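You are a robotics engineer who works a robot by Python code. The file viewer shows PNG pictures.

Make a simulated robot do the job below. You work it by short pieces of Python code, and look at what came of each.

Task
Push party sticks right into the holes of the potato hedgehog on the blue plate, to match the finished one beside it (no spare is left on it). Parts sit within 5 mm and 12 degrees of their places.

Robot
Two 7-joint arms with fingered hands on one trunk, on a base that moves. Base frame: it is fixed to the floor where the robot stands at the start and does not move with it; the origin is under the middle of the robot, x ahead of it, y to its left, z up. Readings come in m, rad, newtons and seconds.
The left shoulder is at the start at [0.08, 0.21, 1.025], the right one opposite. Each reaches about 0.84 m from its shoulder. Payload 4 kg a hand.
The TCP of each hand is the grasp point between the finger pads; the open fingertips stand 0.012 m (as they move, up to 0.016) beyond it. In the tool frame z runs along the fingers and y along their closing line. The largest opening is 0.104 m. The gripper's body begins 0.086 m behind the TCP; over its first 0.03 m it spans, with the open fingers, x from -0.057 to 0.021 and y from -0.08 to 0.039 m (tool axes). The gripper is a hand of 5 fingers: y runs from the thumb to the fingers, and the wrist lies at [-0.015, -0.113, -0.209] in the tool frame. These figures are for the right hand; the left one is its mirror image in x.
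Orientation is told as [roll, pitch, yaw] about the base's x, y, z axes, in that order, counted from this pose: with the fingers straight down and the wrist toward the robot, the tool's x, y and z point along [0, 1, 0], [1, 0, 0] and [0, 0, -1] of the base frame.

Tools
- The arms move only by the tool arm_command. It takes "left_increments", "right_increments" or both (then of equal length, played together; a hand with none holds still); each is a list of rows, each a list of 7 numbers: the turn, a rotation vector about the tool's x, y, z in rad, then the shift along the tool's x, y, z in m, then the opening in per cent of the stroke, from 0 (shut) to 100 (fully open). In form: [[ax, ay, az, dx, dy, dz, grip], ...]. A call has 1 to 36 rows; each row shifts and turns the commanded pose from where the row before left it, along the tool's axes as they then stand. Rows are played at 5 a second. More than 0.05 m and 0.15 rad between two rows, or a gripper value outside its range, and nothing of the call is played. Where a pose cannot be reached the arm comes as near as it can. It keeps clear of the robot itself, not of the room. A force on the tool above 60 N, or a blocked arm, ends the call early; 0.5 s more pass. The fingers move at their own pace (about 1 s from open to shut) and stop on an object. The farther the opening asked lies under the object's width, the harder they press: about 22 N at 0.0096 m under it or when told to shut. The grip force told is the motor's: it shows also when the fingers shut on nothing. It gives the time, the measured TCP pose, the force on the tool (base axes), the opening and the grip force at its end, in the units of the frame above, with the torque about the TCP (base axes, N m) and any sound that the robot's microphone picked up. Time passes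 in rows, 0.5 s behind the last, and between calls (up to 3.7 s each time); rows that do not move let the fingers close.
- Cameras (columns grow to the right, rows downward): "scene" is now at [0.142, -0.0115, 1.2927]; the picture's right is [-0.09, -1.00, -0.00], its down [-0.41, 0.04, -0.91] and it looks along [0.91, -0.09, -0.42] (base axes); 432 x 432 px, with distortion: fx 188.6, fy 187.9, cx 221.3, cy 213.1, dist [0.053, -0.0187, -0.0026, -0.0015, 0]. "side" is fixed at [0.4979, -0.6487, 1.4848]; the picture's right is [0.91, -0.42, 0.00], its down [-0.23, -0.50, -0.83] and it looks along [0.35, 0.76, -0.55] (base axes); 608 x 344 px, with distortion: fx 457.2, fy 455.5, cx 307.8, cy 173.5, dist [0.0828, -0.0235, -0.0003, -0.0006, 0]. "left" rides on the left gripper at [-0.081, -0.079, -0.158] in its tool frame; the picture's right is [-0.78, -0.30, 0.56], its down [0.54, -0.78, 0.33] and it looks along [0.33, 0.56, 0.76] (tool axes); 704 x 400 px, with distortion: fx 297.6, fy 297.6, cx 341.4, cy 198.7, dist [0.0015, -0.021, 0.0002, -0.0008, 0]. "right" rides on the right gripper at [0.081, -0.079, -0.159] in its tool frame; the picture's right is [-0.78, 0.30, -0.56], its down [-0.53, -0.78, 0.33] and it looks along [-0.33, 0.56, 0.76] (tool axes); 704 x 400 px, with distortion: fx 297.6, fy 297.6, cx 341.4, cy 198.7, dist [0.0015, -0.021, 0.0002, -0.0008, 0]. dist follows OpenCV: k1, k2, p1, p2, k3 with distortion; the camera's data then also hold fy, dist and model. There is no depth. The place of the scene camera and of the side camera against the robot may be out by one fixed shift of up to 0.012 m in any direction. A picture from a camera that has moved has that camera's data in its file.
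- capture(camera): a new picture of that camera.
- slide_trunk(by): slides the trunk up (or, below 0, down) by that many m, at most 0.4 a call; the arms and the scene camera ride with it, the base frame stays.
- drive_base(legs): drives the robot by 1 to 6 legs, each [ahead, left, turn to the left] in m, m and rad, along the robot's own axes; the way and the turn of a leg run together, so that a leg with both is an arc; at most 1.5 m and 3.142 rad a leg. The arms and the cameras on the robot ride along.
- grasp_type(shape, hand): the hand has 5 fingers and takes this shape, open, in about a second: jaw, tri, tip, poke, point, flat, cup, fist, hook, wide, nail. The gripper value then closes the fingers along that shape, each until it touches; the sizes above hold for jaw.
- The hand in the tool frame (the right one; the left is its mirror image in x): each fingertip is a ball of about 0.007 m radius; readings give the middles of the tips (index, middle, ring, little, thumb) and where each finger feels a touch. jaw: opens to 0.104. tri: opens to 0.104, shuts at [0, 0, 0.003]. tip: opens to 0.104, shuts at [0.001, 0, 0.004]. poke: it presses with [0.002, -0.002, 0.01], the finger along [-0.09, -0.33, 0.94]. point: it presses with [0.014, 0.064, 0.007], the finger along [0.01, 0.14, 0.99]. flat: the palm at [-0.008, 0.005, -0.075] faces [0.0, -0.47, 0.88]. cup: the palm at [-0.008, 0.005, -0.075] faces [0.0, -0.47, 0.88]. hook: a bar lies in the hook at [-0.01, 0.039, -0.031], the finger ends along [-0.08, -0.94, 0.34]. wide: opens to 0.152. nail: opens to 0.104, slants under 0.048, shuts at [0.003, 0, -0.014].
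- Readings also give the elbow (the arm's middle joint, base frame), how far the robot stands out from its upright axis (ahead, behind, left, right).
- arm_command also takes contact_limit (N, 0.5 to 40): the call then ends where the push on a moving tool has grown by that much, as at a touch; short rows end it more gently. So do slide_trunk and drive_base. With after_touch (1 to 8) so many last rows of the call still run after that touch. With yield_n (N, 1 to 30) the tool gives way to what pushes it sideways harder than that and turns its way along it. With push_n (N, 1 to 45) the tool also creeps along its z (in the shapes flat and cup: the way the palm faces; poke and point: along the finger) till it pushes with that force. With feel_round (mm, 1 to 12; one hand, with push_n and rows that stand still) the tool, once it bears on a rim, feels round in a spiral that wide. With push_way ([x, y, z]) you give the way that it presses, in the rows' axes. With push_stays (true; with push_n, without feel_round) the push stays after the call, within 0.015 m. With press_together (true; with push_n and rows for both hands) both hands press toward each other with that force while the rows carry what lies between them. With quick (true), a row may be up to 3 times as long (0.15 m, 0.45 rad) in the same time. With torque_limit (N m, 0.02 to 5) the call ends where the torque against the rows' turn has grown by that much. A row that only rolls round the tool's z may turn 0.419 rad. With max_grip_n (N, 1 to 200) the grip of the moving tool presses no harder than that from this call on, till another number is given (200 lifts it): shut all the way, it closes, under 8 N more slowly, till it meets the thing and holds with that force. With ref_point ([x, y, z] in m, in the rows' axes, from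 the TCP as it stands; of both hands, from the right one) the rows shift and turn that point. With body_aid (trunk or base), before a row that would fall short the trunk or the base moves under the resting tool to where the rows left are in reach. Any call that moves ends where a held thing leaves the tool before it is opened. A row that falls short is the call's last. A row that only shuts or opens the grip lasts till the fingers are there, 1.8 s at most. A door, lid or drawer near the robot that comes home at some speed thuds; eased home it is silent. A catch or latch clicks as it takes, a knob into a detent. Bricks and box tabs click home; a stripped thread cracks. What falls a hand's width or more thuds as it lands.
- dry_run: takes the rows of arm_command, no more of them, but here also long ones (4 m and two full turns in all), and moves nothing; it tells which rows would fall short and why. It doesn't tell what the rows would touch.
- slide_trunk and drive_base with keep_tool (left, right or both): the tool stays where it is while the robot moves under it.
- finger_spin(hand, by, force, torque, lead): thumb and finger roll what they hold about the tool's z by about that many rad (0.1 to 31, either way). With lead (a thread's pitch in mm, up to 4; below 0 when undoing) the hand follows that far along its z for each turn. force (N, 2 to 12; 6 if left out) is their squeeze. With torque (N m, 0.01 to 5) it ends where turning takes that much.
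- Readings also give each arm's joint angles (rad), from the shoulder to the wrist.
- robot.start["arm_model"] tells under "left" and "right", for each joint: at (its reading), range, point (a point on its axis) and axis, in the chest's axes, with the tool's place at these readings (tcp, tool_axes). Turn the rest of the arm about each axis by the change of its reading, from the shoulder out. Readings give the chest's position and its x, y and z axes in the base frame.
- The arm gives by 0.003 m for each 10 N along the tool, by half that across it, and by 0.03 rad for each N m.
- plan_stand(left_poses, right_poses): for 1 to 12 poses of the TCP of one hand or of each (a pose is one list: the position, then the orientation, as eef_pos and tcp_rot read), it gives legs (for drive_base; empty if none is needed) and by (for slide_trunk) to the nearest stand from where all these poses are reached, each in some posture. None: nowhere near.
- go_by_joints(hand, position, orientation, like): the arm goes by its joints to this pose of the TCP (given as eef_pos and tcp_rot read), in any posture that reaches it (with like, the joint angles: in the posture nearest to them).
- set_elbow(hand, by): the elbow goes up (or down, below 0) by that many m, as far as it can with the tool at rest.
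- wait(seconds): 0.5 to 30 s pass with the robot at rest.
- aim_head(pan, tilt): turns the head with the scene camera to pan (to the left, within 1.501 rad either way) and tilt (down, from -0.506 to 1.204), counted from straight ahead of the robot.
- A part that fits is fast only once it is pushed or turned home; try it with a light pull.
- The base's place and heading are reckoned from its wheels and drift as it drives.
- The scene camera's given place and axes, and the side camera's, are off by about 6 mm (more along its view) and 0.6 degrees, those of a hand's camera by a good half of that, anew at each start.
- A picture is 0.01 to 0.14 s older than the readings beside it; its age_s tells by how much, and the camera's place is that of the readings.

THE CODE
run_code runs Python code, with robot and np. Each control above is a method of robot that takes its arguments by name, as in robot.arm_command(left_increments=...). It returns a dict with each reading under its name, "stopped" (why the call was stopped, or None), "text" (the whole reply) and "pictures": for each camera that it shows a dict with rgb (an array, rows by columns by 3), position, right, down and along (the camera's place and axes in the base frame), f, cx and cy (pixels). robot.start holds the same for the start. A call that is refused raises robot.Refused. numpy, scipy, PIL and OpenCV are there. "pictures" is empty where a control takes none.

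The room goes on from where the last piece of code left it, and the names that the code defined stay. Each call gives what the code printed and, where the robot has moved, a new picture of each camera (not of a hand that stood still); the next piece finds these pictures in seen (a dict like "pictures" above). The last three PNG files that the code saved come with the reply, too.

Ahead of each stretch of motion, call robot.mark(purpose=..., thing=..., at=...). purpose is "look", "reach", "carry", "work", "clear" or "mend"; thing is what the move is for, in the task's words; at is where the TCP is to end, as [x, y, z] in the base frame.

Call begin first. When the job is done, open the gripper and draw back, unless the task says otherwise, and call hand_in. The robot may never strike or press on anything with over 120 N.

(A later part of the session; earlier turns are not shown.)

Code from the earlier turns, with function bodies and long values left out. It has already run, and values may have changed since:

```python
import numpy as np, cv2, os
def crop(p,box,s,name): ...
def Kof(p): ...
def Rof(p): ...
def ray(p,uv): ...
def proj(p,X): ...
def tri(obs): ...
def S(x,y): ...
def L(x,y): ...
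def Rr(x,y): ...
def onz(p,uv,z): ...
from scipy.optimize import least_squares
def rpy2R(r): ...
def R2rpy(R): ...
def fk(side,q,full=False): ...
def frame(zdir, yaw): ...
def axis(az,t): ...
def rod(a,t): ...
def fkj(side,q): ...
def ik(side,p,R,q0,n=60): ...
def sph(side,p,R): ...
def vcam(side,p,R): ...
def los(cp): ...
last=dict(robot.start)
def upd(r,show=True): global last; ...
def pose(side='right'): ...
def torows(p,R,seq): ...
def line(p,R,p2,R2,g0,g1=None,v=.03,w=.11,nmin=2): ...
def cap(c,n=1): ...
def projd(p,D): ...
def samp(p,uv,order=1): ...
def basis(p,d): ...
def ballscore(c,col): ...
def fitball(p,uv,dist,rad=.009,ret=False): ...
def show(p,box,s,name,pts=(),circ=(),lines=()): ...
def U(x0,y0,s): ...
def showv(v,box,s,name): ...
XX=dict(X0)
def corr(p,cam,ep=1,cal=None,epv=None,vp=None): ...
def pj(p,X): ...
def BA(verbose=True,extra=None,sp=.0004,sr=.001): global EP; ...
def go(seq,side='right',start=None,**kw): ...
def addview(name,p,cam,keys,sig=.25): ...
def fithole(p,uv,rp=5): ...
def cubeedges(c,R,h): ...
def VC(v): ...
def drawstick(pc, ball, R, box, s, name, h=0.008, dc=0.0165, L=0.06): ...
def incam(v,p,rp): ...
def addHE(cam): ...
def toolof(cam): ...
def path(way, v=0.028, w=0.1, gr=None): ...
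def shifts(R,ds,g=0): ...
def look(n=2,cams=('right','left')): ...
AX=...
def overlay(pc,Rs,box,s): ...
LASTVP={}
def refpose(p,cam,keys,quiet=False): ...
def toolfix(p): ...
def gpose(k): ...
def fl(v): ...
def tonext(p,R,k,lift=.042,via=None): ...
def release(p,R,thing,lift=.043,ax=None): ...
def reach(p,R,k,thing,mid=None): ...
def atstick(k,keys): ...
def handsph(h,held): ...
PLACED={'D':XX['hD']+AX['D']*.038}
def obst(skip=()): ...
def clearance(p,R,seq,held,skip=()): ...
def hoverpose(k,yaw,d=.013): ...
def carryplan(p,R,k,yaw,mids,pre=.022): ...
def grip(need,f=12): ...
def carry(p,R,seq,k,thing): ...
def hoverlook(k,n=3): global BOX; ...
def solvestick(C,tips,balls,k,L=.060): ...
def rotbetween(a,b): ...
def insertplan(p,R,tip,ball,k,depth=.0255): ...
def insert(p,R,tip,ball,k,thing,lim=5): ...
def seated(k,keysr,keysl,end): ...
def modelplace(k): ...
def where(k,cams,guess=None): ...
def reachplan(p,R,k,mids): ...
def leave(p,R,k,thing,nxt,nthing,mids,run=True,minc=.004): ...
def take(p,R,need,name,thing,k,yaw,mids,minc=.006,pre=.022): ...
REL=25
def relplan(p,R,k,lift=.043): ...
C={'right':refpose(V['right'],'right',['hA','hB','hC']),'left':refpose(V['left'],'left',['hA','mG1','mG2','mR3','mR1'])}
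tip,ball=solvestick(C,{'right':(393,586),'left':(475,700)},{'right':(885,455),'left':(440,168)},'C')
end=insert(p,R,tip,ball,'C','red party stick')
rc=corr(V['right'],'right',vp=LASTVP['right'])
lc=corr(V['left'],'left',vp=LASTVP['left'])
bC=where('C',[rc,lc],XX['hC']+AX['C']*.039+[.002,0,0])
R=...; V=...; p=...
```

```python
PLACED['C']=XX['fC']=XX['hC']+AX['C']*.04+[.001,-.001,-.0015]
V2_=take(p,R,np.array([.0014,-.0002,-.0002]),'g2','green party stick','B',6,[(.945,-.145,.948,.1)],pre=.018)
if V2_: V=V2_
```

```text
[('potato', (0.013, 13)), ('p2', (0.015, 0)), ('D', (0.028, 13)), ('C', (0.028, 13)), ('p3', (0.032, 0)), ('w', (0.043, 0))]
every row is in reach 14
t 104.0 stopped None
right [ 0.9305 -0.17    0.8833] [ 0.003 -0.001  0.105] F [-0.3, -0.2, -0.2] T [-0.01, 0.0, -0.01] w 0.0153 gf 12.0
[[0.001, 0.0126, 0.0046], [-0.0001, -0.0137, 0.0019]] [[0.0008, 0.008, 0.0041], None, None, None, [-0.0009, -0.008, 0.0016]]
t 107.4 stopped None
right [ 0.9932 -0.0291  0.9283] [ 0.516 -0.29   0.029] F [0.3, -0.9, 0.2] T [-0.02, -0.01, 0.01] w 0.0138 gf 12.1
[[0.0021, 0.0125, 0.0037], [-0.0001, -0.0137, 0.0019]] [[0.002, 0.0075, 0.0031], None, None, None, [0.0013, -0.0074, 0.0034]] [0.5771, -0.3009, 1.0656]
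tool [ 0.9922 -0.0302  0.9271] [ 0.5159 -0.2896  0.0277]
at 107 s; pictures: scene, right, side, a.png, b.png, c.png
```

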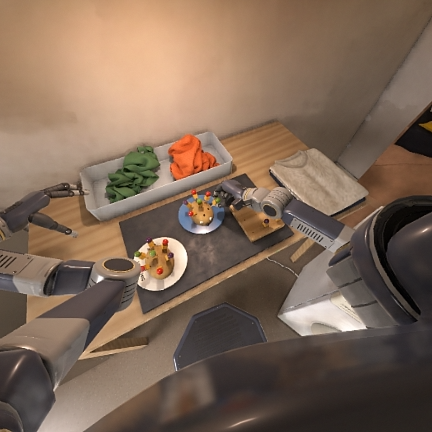

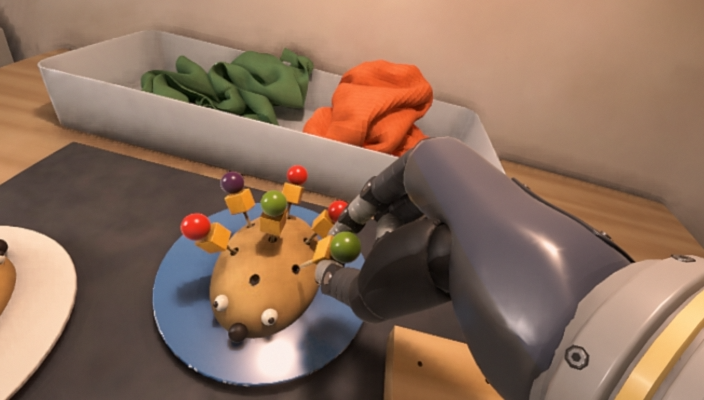

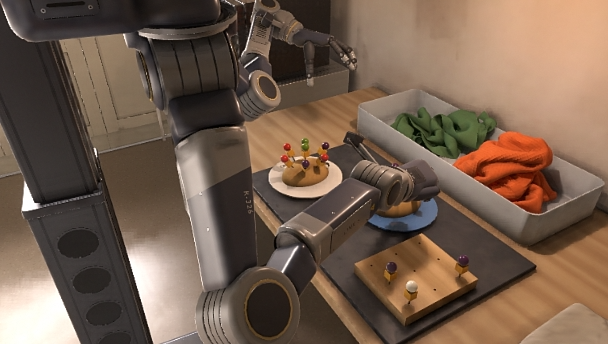

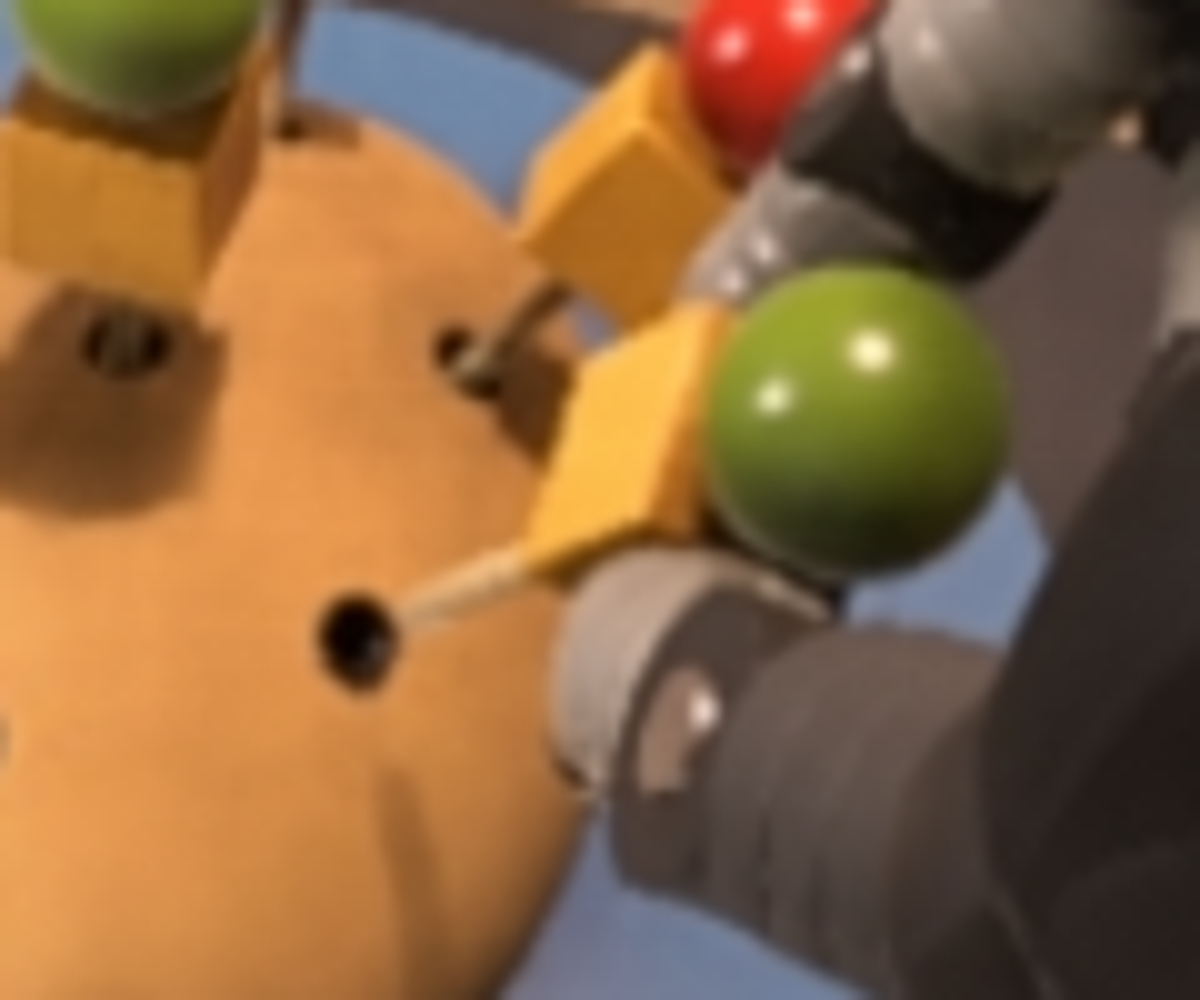

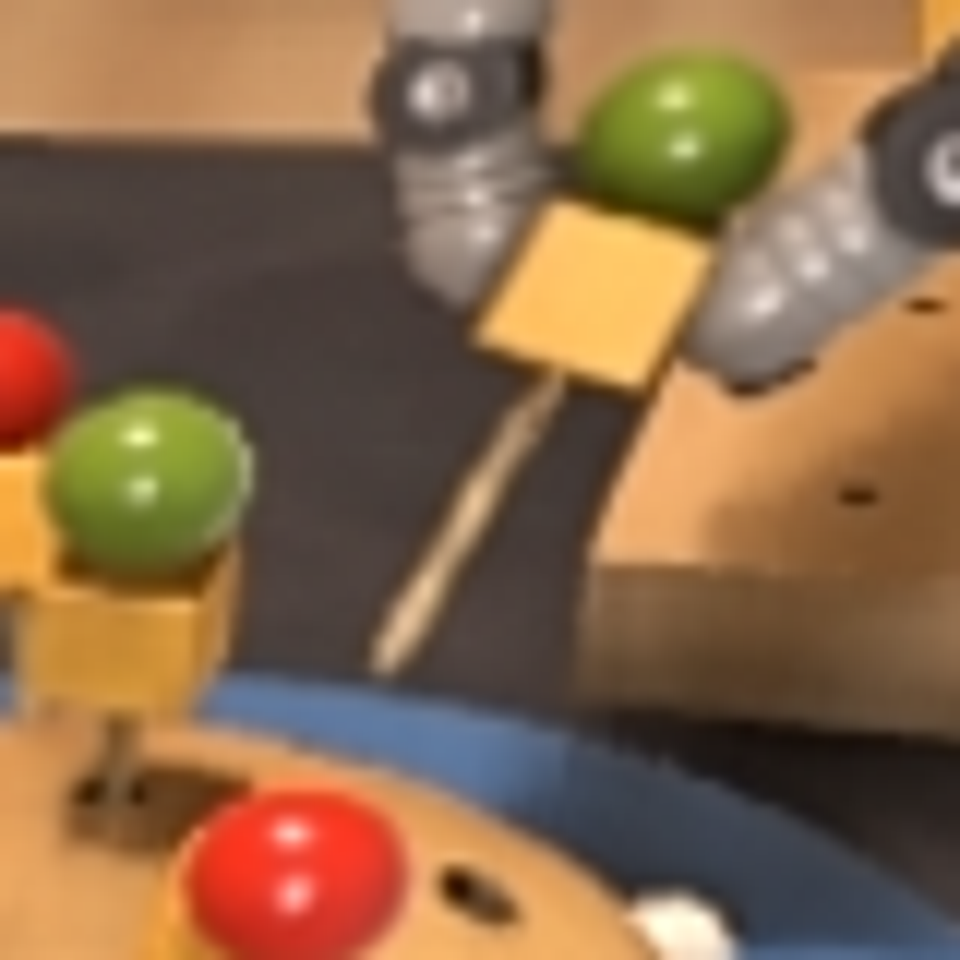

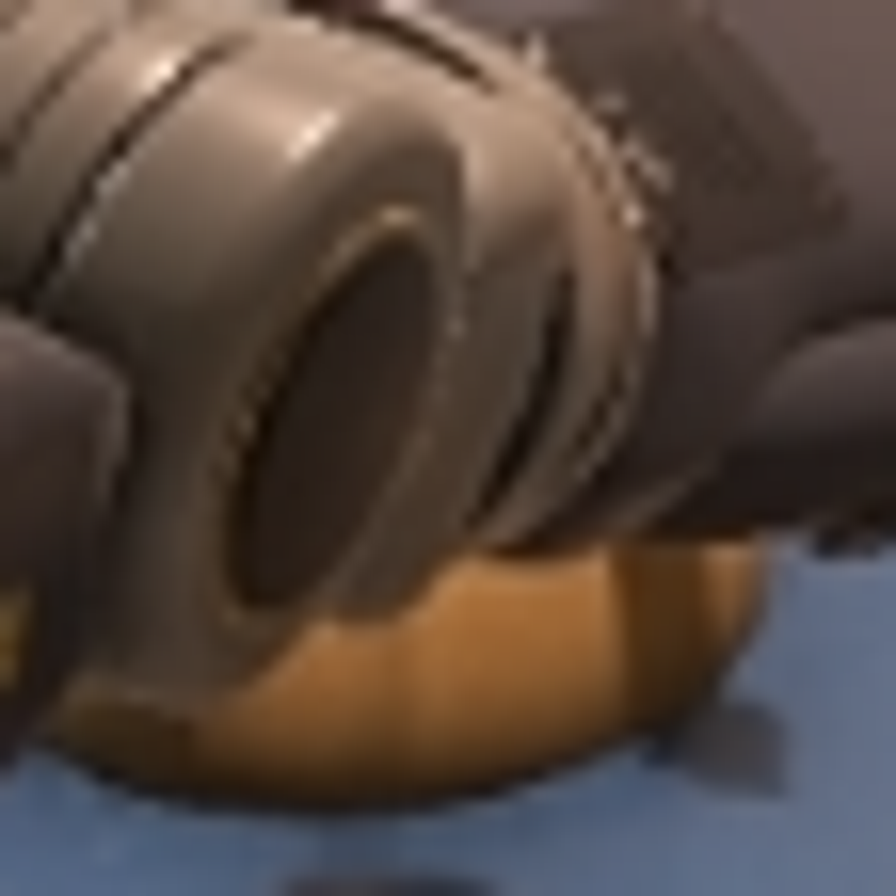

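```python
C={'right':refpose(V['right'],'right',['hA','hB','fD','fE','fF','fG']),'left':refpose(V['left'],'left',['hA','mG1','mG2','mR3','mR1'])}
tip,ball=solvestick(C,{'right':(388,622),'left':(380,677)},{'right':(857,420),'left':(685,137)},'B',L=.0605)
print(pj(C['right'],XX['hB']),fithole(C['right'],pj(C['right'],XX['hB']),7))
```

```text
right pose fix [ 1.2  1.6  0.6  0.2 -1.3  0.7] {'hA': 0.1, 'hB': 0.1, 'fD': 0.6, 'fE': 0.3, 'fF': 1.8, 'fG': 0.5}
left pose fix [ 0.6 -0.8  0.6 -1.1 -0.1  0.9] {'hA': 0.1, 'mG1': 0.2, 'mG2': 0.1, 'mR3': 0.1, 'mR1': 0.2}
res [ 0.4 -1.   1.4 -0.1  0.1 -0.3  0.   1.6  1.3 -0. ]
tip in tool [0.0024 0.0004 0.0489] fruit in tool [ 0.0036  0.0018 -0.0122] L 0.0612
along 0.0106 lateral (tool) [ 0.0025 -0.001  -0.    ] angle to hole axis 1.8
[295.4472 268.7415] (array([295.3527, 268.796 ]), np.float64(4.559562966050456))
at 107 s; pictures: none, as the robot has not moved
```

```python
p,R=toolfix(V['right'])
end=insert(p,R,tip,ball,'B','green party stick')
V,p,R=seated('B',['hA','fD','fE','fF','fG'],['hA','mG1','mG2','mR3'],end)
rc=corr(V['right'],'right',vp=LASTVP['right']);lc=corr(V['left'],'left',vp=LASTVP['left'])
bB=where('B',[rc,lc])
```

```text
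[('potato', (-0.025, 11)), ('C', (0.009, 11)), ('D', (0.02, 11)), ('G', (0.049, 11))]
t 110.6 stopped stopped in row 12 (right hand): the force on the tool changed by as much as was asked; the commanded pose now lies on the row's line, as far along as the tool got
right [ 1.0018 -0.0158  0.9003] [ 0.543 -0.306  0.019] F [-0.5, -1.4, 2.4] T [-0.02, 0.02, -0.01] w 0.0134 gf 11.9
right pose fix [ 0.9 -0.4 -1.7 -1.8  0.4 -0.1] {'hA': 0.1, 'fD': 0.5, 'fE': 0.3, 'fF': 1.4, 'fG': 0.3}
left pose fix [ 0.7 -0.9  0.2 -1.2 -0.3  0.5] {'hA': 0.0, 'mG1': 0.1, 'mG2': 0.0, 'mR3': 0.1}
tool - planned end (tool axes) [ 0.0003 -0.0005 -0.0013]
B fruit [ 0.9977 -0.0201  0.9115] [0.4, 0.4] vs model mm [-0.8 -0.4  1.2] out 0.0401 angle 1.1
at 111 s; pictures: scene, right, side, a.png
```

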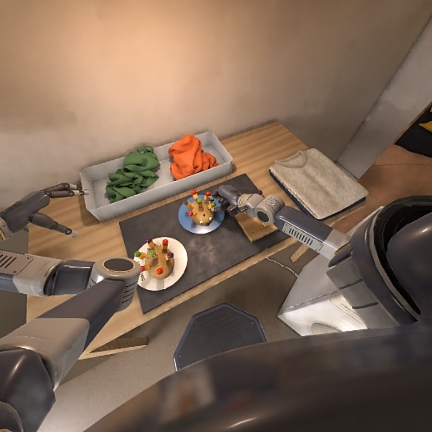

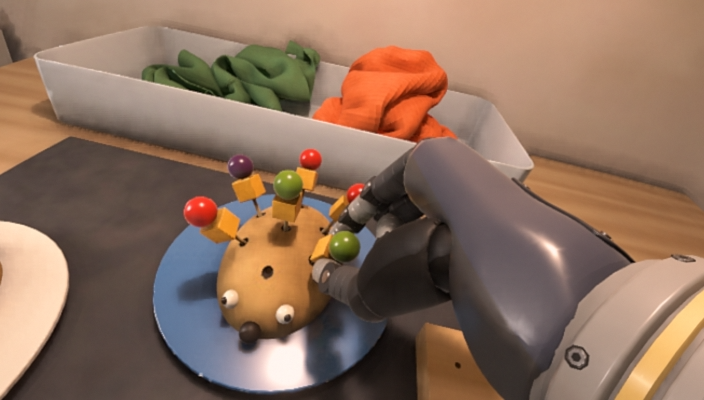

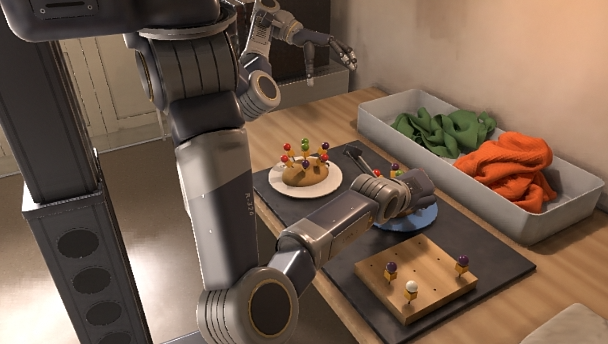

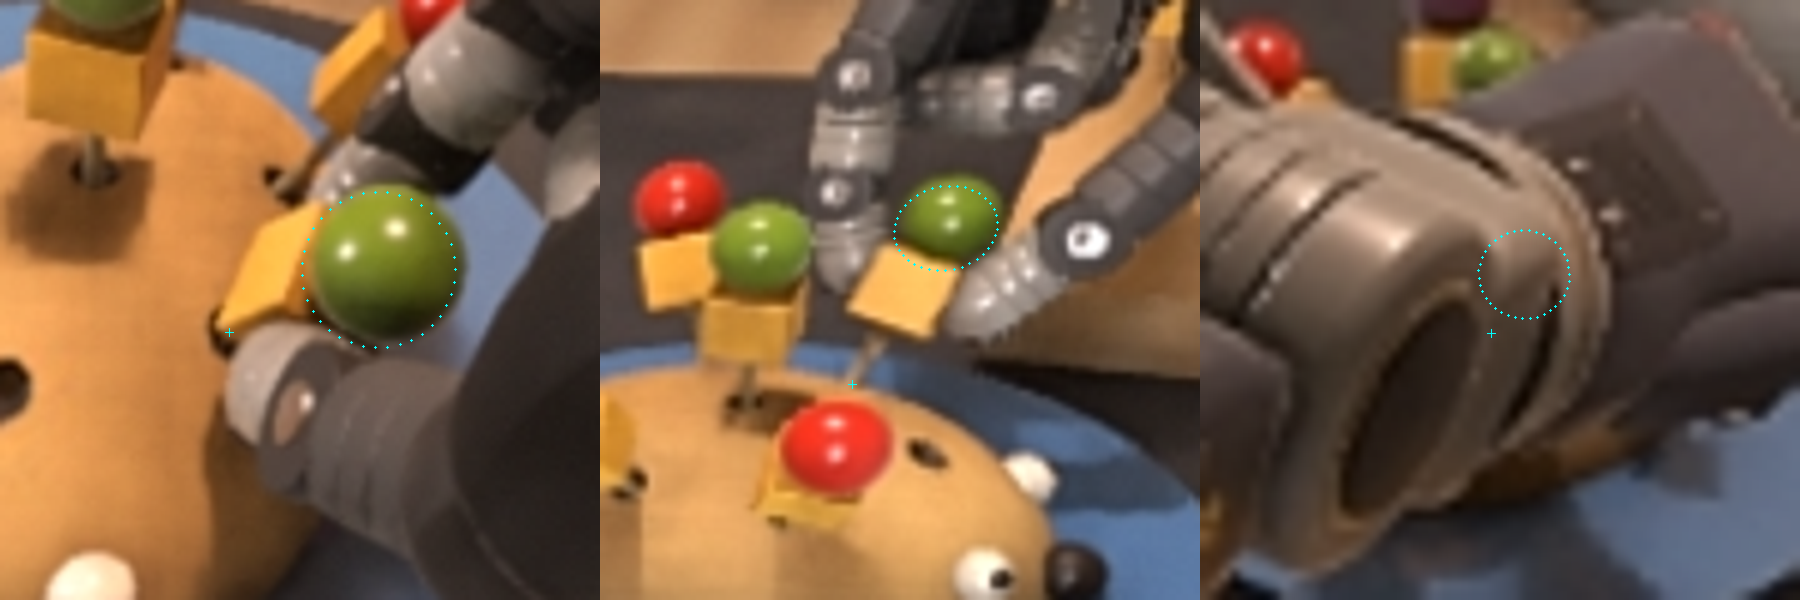

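```python
PLACED['B']=XX['fB']=bB
mids=[(.965,-.06,.952,.3),(.885,-.16,.945,.97)]
s1=relplan(p,R,'B');s2=reachplan(s1[-1][0],R,'p2',mids);dr=robot.dry_run(right_increments=torows(p,R,s1+s2))['text'].split('\n')[0];print(dr)
if 'every row' in dr and leave(p,R,'B','green party stick','p2','purple party stick',mids,minc=.002):
    V,p,R,need=atstick('p2',['p3','w'])
```

```text
every row is in reach
[('C', (0.005, 0)), ('potato', (0.017, 0)), ('D', (0.021, 0))] [('B', (0.018, 0)), ('w', (0.024, 12)), ('C', (0.037, 0)), ('D', (0.048, 0))]
t 112.8 stopped None
right [ 0.9902 -0.0366  0.9349] [ 0.543 -0.308  0.017] F [-0.1, -0.1, 0.2] T [-0.01, 0.03, 0.04] w 0.0266 gf 0.1
t 115.9 stopped None
right [ 0.8683 -0.1776  0.882 ] [ 0.    -0.001  0.102] F [0.2, 0.3, -0.2] T [-0.02, -0.02, -0.03] w 0.0294 gf 0.0
[0.5172, -0.3654, 1.1809]
right pose fix [-2.   0.3 -0.   0.4 -1.2 -1.7] {'p3': 2.7, 'w': 1.0}
fruit [ 0.8706 -0.1764  0.8948] [ 0.8718 -0.1776  0.8948] px [-2.2  0.6] in tool [ 0.0015  0.0034 -0.0134] need [ 0.0015  0.0019 -0.0012]
at 116 s; pictures: scene, right, side, a.png
```

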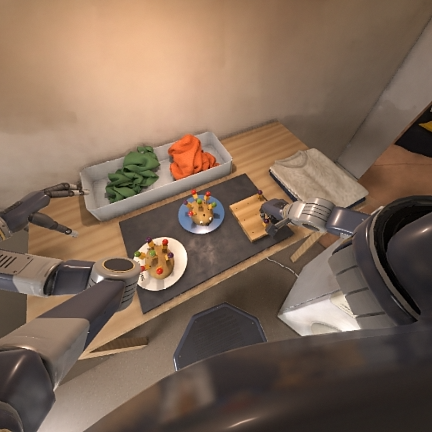

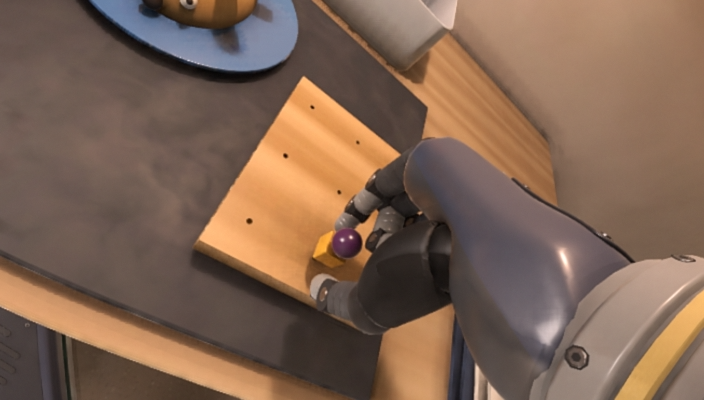

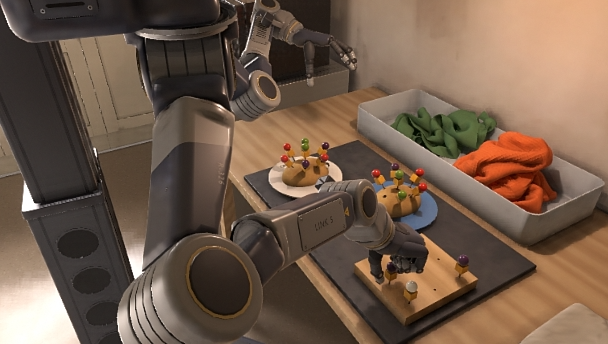

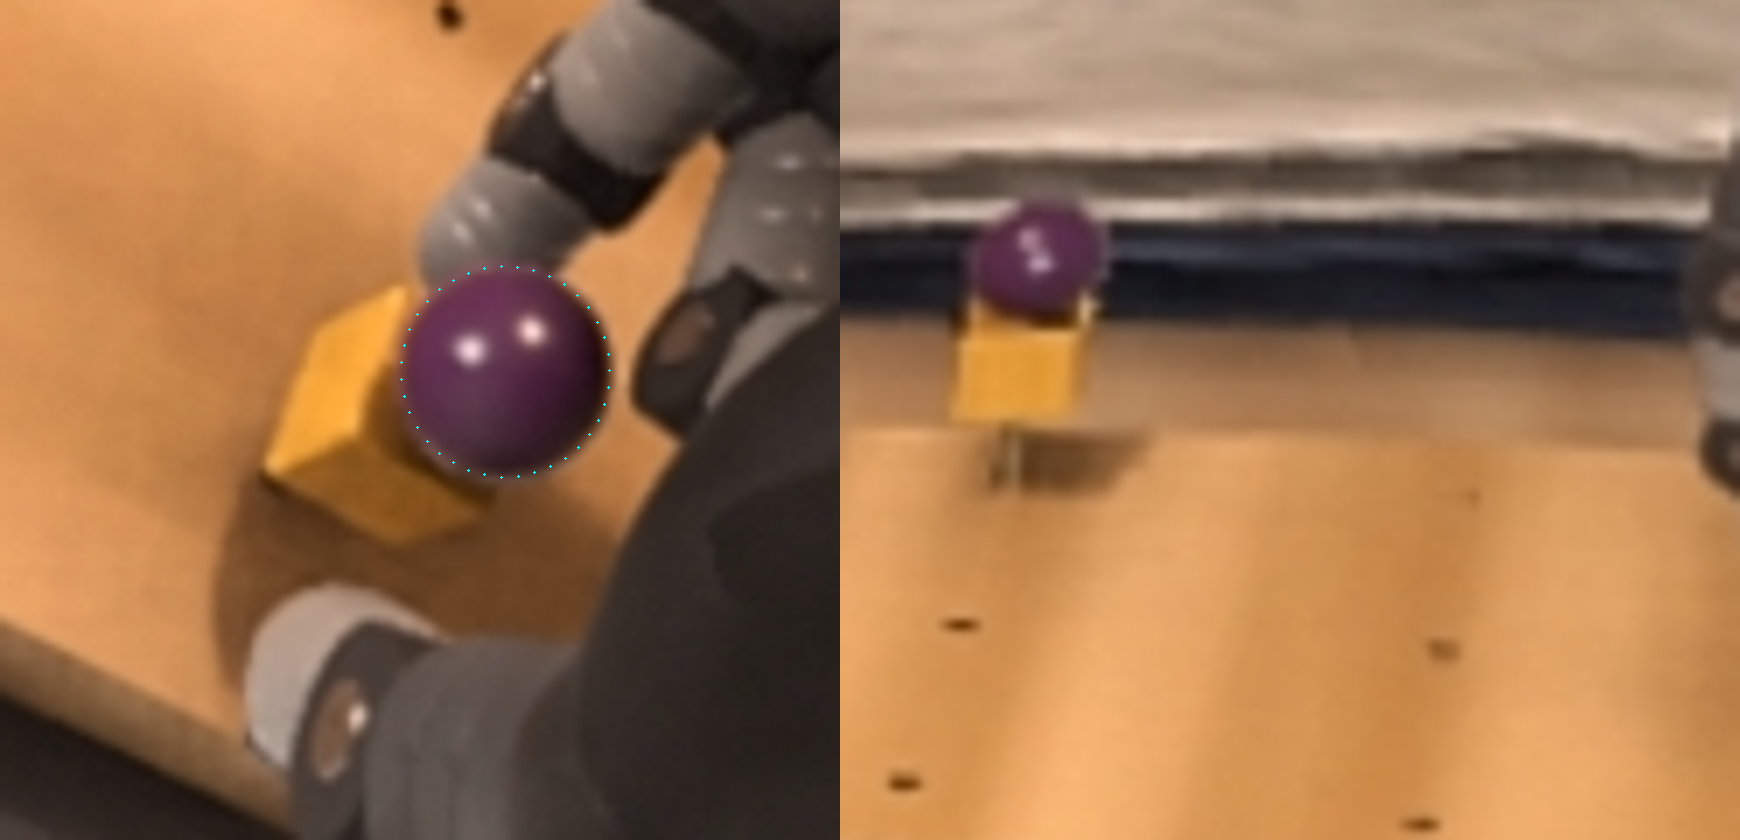

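```python
p,R=toolof(V['right']);p=(p+np.array(last['right_eef_pos']))/2
PLACED['B']=XX['fB']=XX['hB']+AX['B']*.04+[-.001,-.001,-.0015]
V2_=take(p,R,np.array([.001,.0022,-.0004]),'p2','purple party stick','A',6,[(.878,-.15,.948,.1)],pre=.018)
if V2_: V=V2_
```

```text
[('potato', (0.012, 14)), ('w', (0.025, 0)), ('E', (0.029, 14)), ('B', (0.029, 14)), ('D', (0.031, 14)), ('F', (0.061, 14))]
every row is in reach 15
t 117.7 stopped None
right [ 0.8724 -0.1769  0.8825] [ 0.    -0.001  0.102] F [-0.4, 0.7, -0.4] T [0.0, -0.04, -0.01] w 0.0127 gf 12.2
[[0.0014, 0.0123, 0.0029], [0.0001, -0.0129, 0.0016]] [[0.0007, 0.0085, 0.0035], None, None, None, [0.0011, -0.008, 0.0029]]
t 121.8 stopped None
right [0.9525 0.0187 0.9293] [-0.007 -0.605  0.108] F [0.0, -0.5, 0.0] T [-0.03, -0.01, 0.01] w 0.0124 gf 11.7
[[0.0014, 0.0123, 0.0029], [0.0013, -0.013, 0.003]] [[0.0022, 0.0073, 0.0036], None, None, None, [0.0004, -0.0089, 0.0029]] [0.5904, -0.2749, 1.0416]
tool [0.9519 0.0202 0.929 ] [-0.0078 -0.6077  0.1076]
at 122 s; pictures: scene, right, side, a.png, b.png, c.png
```

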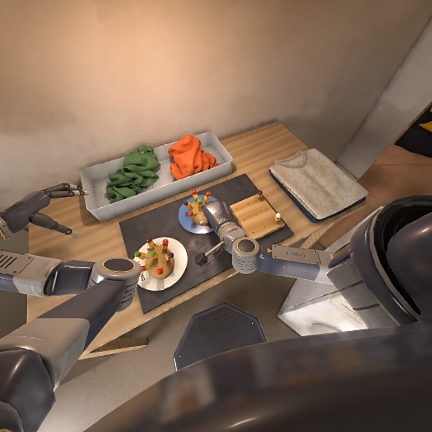

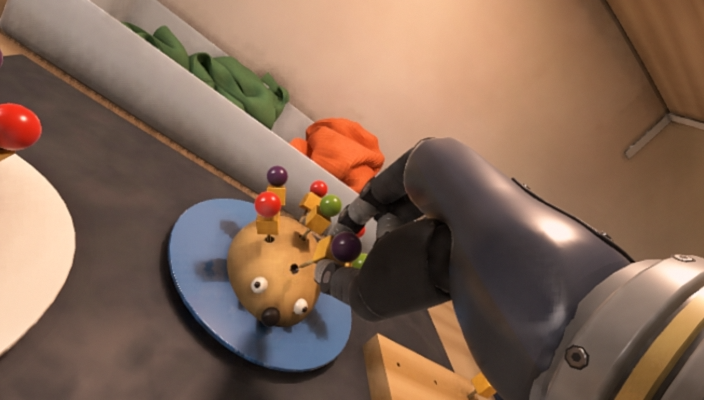

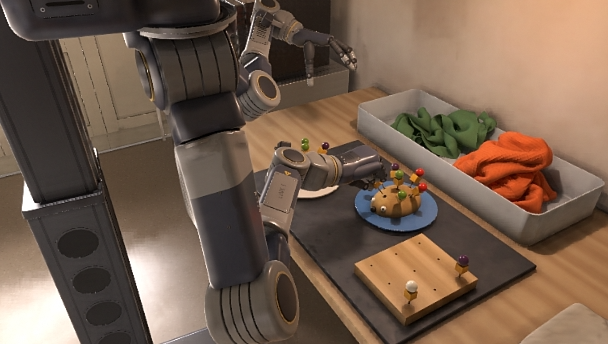

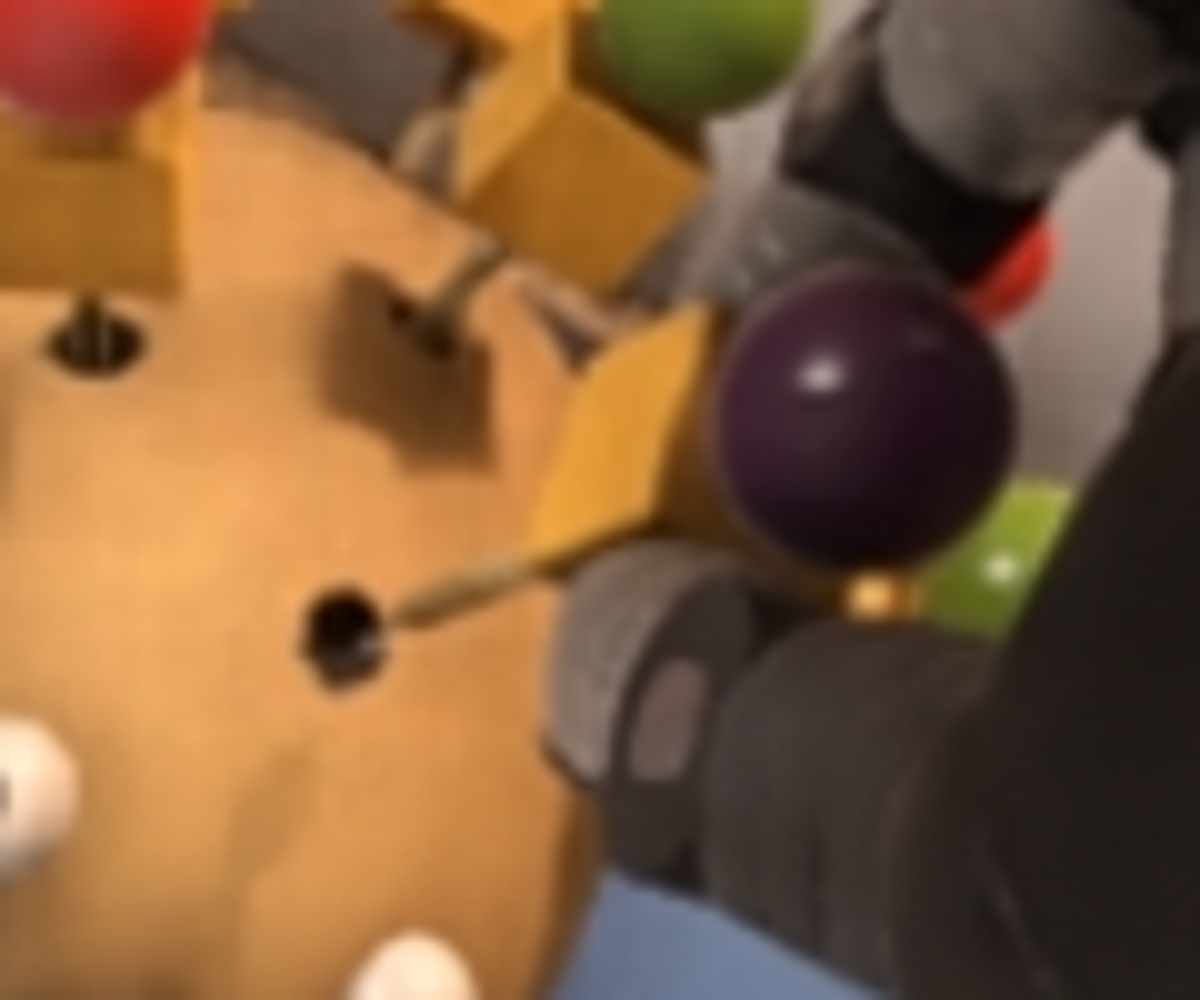

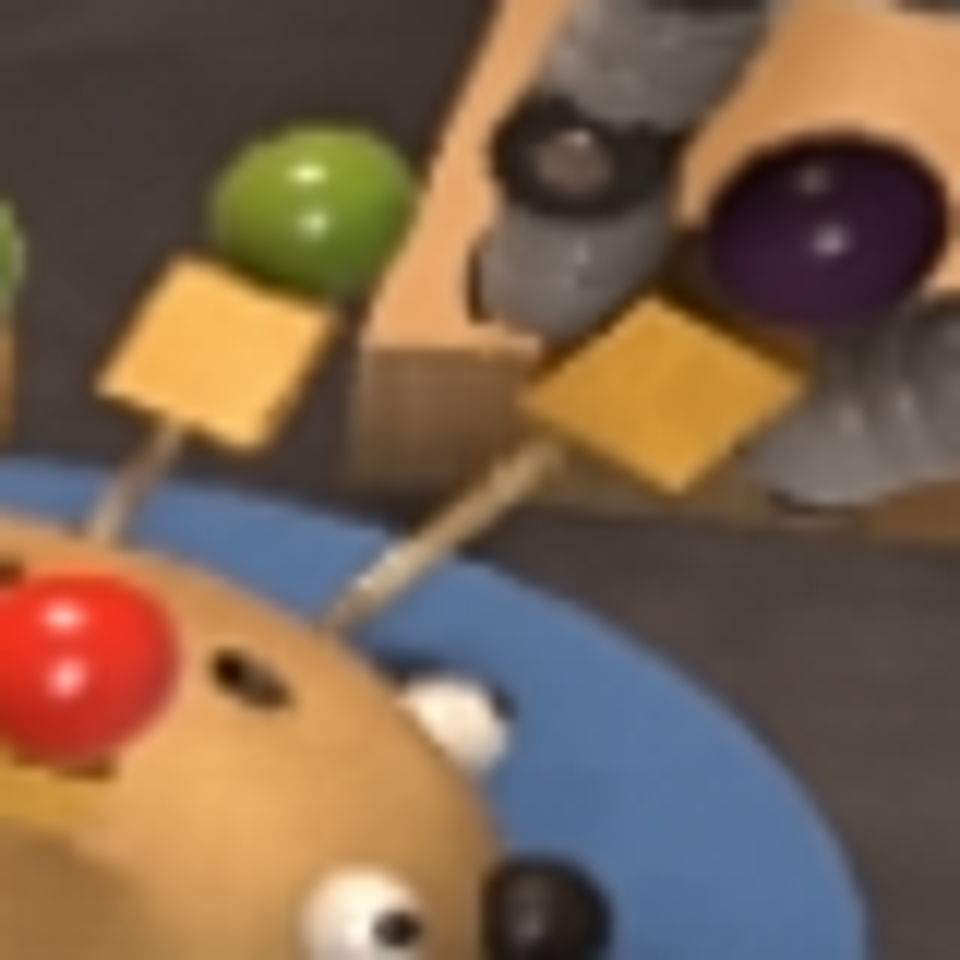

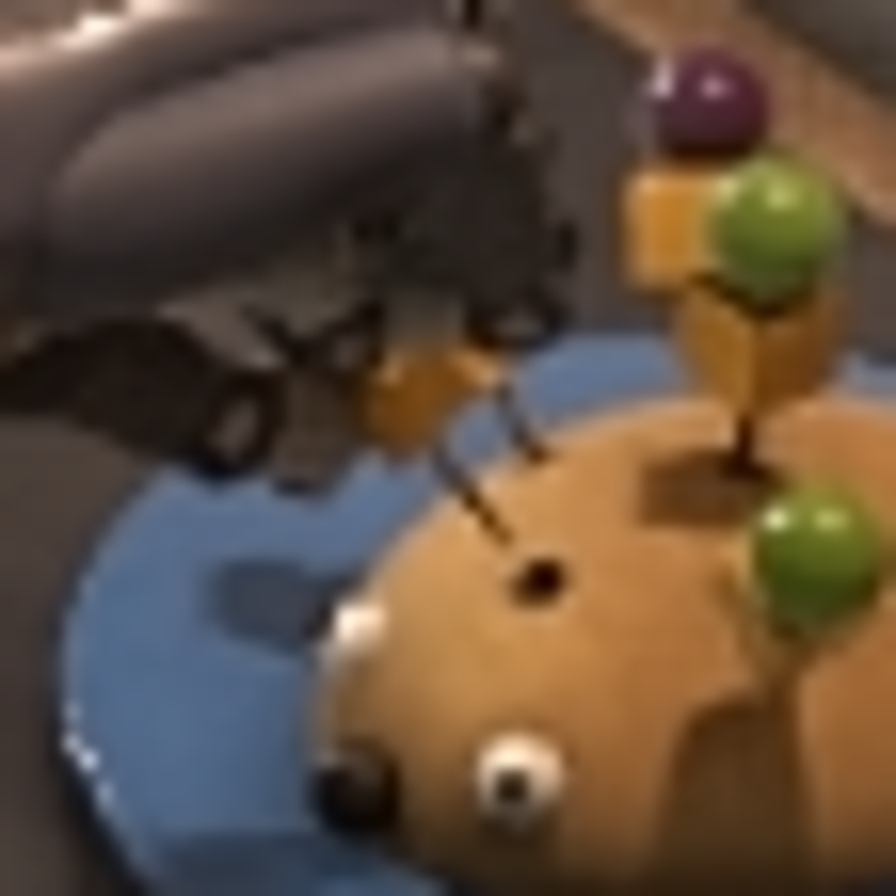

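```python
C={'right':refpose(V['right'],'right',['hA','fD','fE','fF','fG']),'left':refpose(V['left'],'left',['hA','mG1','mG2','mR3','mR1']),'side':corr(V['side'],'side')}
tip,ball=solvestick(C,{'right':(388,621),'left':(318,638),'side':(512,546)},{'right':(867,423),'left':(828,232)},'A',L=.0605)
```

```text
right pose fix [-0.6  0.5 -0.7  2.   0.9 -1.7] {'hA': 1.9, 'fD': 0.7, 'fE': 1.0, 'fF': 1.2, 'fG': 0.7}
left pose fix [ 0.3 -0.   0.2 -1.2 -0.4 -0.3] {'hA': 0.0, 'mG1': 0.2, 'mG2': 0.0, 'mR3': 0.0, 'mR1': 0.2}
res [ 0.5 -1.2  1.2 -0.1 -1.   0.6 -0.1  0.6 -0.9  0.3  1.6  0.8]
tip in tool [ 0.0006 -0.0015  0.0508] fruit in tool [-0.0001  0.0008 -0.0105] L 0.0613
along 0.0096 lateral (tool) [ 0.0009 -0.0007  0.    ] angle to hole axis 2.4
at 122 s; pictures: none, as the robot has not moved
```

```python
hp=np.array(U(260,205,10)(343,638));print(hp,pj(C['right'],XX['hA']),fithole(C['right'],hp,7.5))
def refman(p,cam,man,keys):
    pc=corr(p,cam);obs=[(XX[k],q,.2) for k,q in man.items()]+[(XX[k],fitball(p,pj(pc,XX[k]),np.linalg.norm(XX[k]-pc['position']),.0092)[0],.7) for k in keys]
    f=lambda x:np.r_[x/np.r_[[.001]*3,[.002]*3],np.concatenate([(pj(corr(p,cam,vp=x),X)-q)/s for X,q,s in obs])]
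    s=least_squares(f,np.zeros(6),x_scale=.001);LASTVP[cam]=s.x;print((s.x*1000).round(1),s.fun[6:].round(1));return corr(p,cam,vp=s.x)
C['right']=refman(V['right'],'right',{'hA':hp},['fD','fE','fF','fG'])
tip,ball=solvestick(C,{'right':(388,621),'left':(318,638),'side':(512,546)},{'right':(867,423),'left':(828,232)},'A',L=.0605)
```

```text
[293.85 268.35] [294.4294 267.6605] (array([296.5729, 267.5076]), np.float64(5.581628804411712))
[ 0.4  0.1 -0.8  0.1  0.9 -0.4] [-0.1 -0.4  0.5  0.3 -0.  -0.8 -0.8  1.9  0.7  0.6]
res [ 0.  -0.8  1.1 -0.9 -0.9  0.2 -0.5  0.8 -1.  -0.4  1.7  0.7]
tip in tool [ 0.0005 -0.0012  0.0505] fruit in tool [ 0.0001  0.0011 -0.0108] L 0.0613
along 0.0099 lateral (tool) [ 0.0009 -0.0004  0.    ] angle to hole axis 2.3
at 122 s; pictures: none, as the robot has not moved
```

```python
p,R=toolfix(V['right'])
end=insert(p,R,tip,ball,'A','purple party stick')
V,p,R=seated('A',['fD','fE','fF','fG'],['mR1','mG1','mG2','mR3','fD','fE'],end)
rc=corr(V['right'],'right',vp=LASTVP['right']);lc=corr(V['left'],'left',vp=LASTVP['left'])
bA=where('A',[rc,lc])
```

```text
[('potato', (-0.027, 11)), ('D', (0.017, 11)), ('B', (0.02, 10)), ('E', (0.021, 10))]
t 124.8 stopped stopped in row 12 (right hand): the force on the tool changed by as much as was asked; the commanded pose now lies on the row's line, as far along as the tool got
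right [0.9696 0.0209 0.9016] [-0.016 -0.648  0.104] F [0.0, -0.5, 2.2] T [0.04, 0.02, 0.0] w 0.0124 gf 12.5
right pose fix [-0.8  0.9  0.3 -0.3  0.2 -0.2] {'fD': 1.8, 'fE': 1.0, 'fF': 1.5, 'fG': 0.3}
left pose fix [ 0.3 -0.2  0.2 -0.5 -0.5 -0.4] {'mR1': 0.3, 'mG1': 0.1, 'mG2': 0.1, 'mR3': 0.1, 'fD': 0.4, 'fE': 0.1}
tool - planned end (tool axes) [ 0.     -0.0013 -0.0021]
A fruit [0.9626 0.0214 0.9117] [0.1, 0.1] vs model mm [-0.4  1.  -0.4] out 0.04 angle 0.8
at 125 s; pictures: scene, right, side, a.png
```

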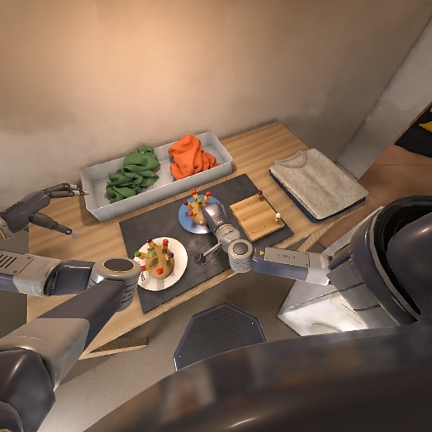

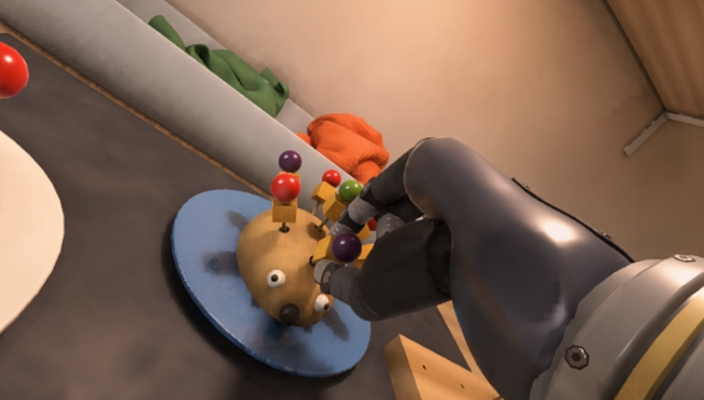

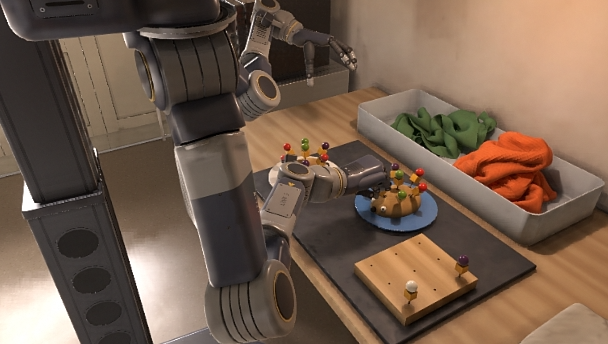

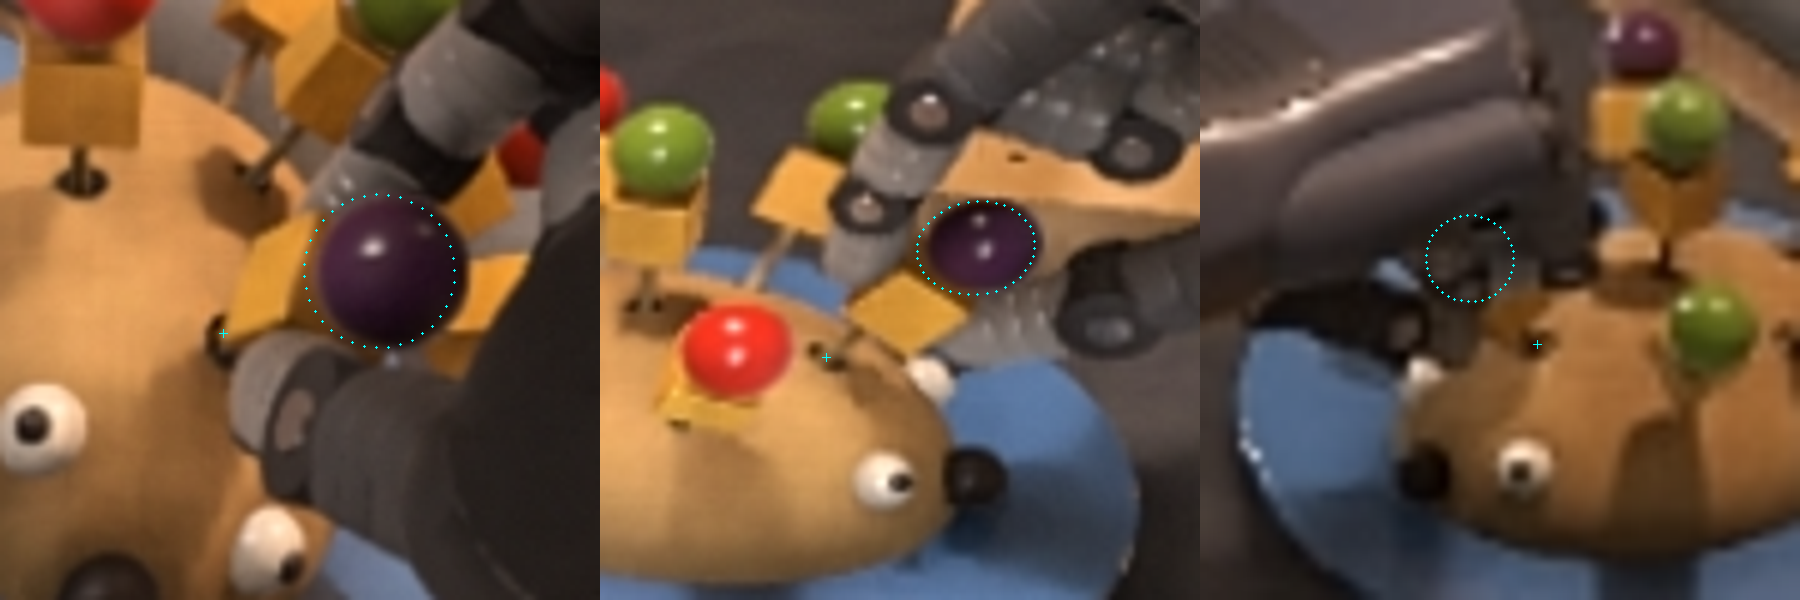

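```python
PLACED['A']=bA
up=p+AX['A']*.045;fin=np.array([.91,-.03,1.02]);Rf=rpy2R([0,-.15,.1])
seq=[(p,R,REL)]+path([(p,R,REL),(up,R,REL,3.2),(up+AX['A']*.015,R,35,1),(fin,Rf,100)])
print(clearance(p,R,seq,False,['A'])[:3],[round(s[2]) for s in seq]);dr=robot.dry_run(right_increments=torows(p,R,seq))['text'].split('\n')[0];print(dr)
if 'every row' in dr:
    robot.mark(purpose='clear',thing='purple party stick',at=fl(fin));r=go(seq,start=(p,R))
    V={c_:cap(c_,2) for c_ in('right','left','side','scene')}
    crop(V['left'],(480,100,704,400),4,'a.png');crop(V['side'],(250,120,500,330),5,'b.png')
    u=pj(corr(V['right'],'right'),XX['hD']+[0,0,.01]).round().astype(int);crop(V['right'],(u[0]-100,u[1]-90,u[0]+100,u[1]+90),6,'c.png')
```

```text
[('D', (0.013, 0)), ('potato', (0.018, 0)), ('B', (0.022, 0))] [25, 25, 25, 25, 25, 30, 40, 52, 64, 75, 84, 93, 100]
every row is in reach
t 128.8 stopped None
right [ 0.9132 -0.0314  1.0196] [-0.002 -0.15   0.106] F [-0.3, -0.2, -0.5] T [0.01, 0.03, 0.01] w 0.098 gf 0.1
right pos sd [0.     0.0001 0.0002] img sd 4.687717803030303
left pos sd [0. 0. 0.] img sd 3.439561434659091
side pos sd [0. 0. 0.] img sd 0.4091920389636883
scene pos sd [0. 0. 0.] img sd 0.4162299597050754
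at 131 s; pictures: scene, right, side, a.png, b.png, c.png
```

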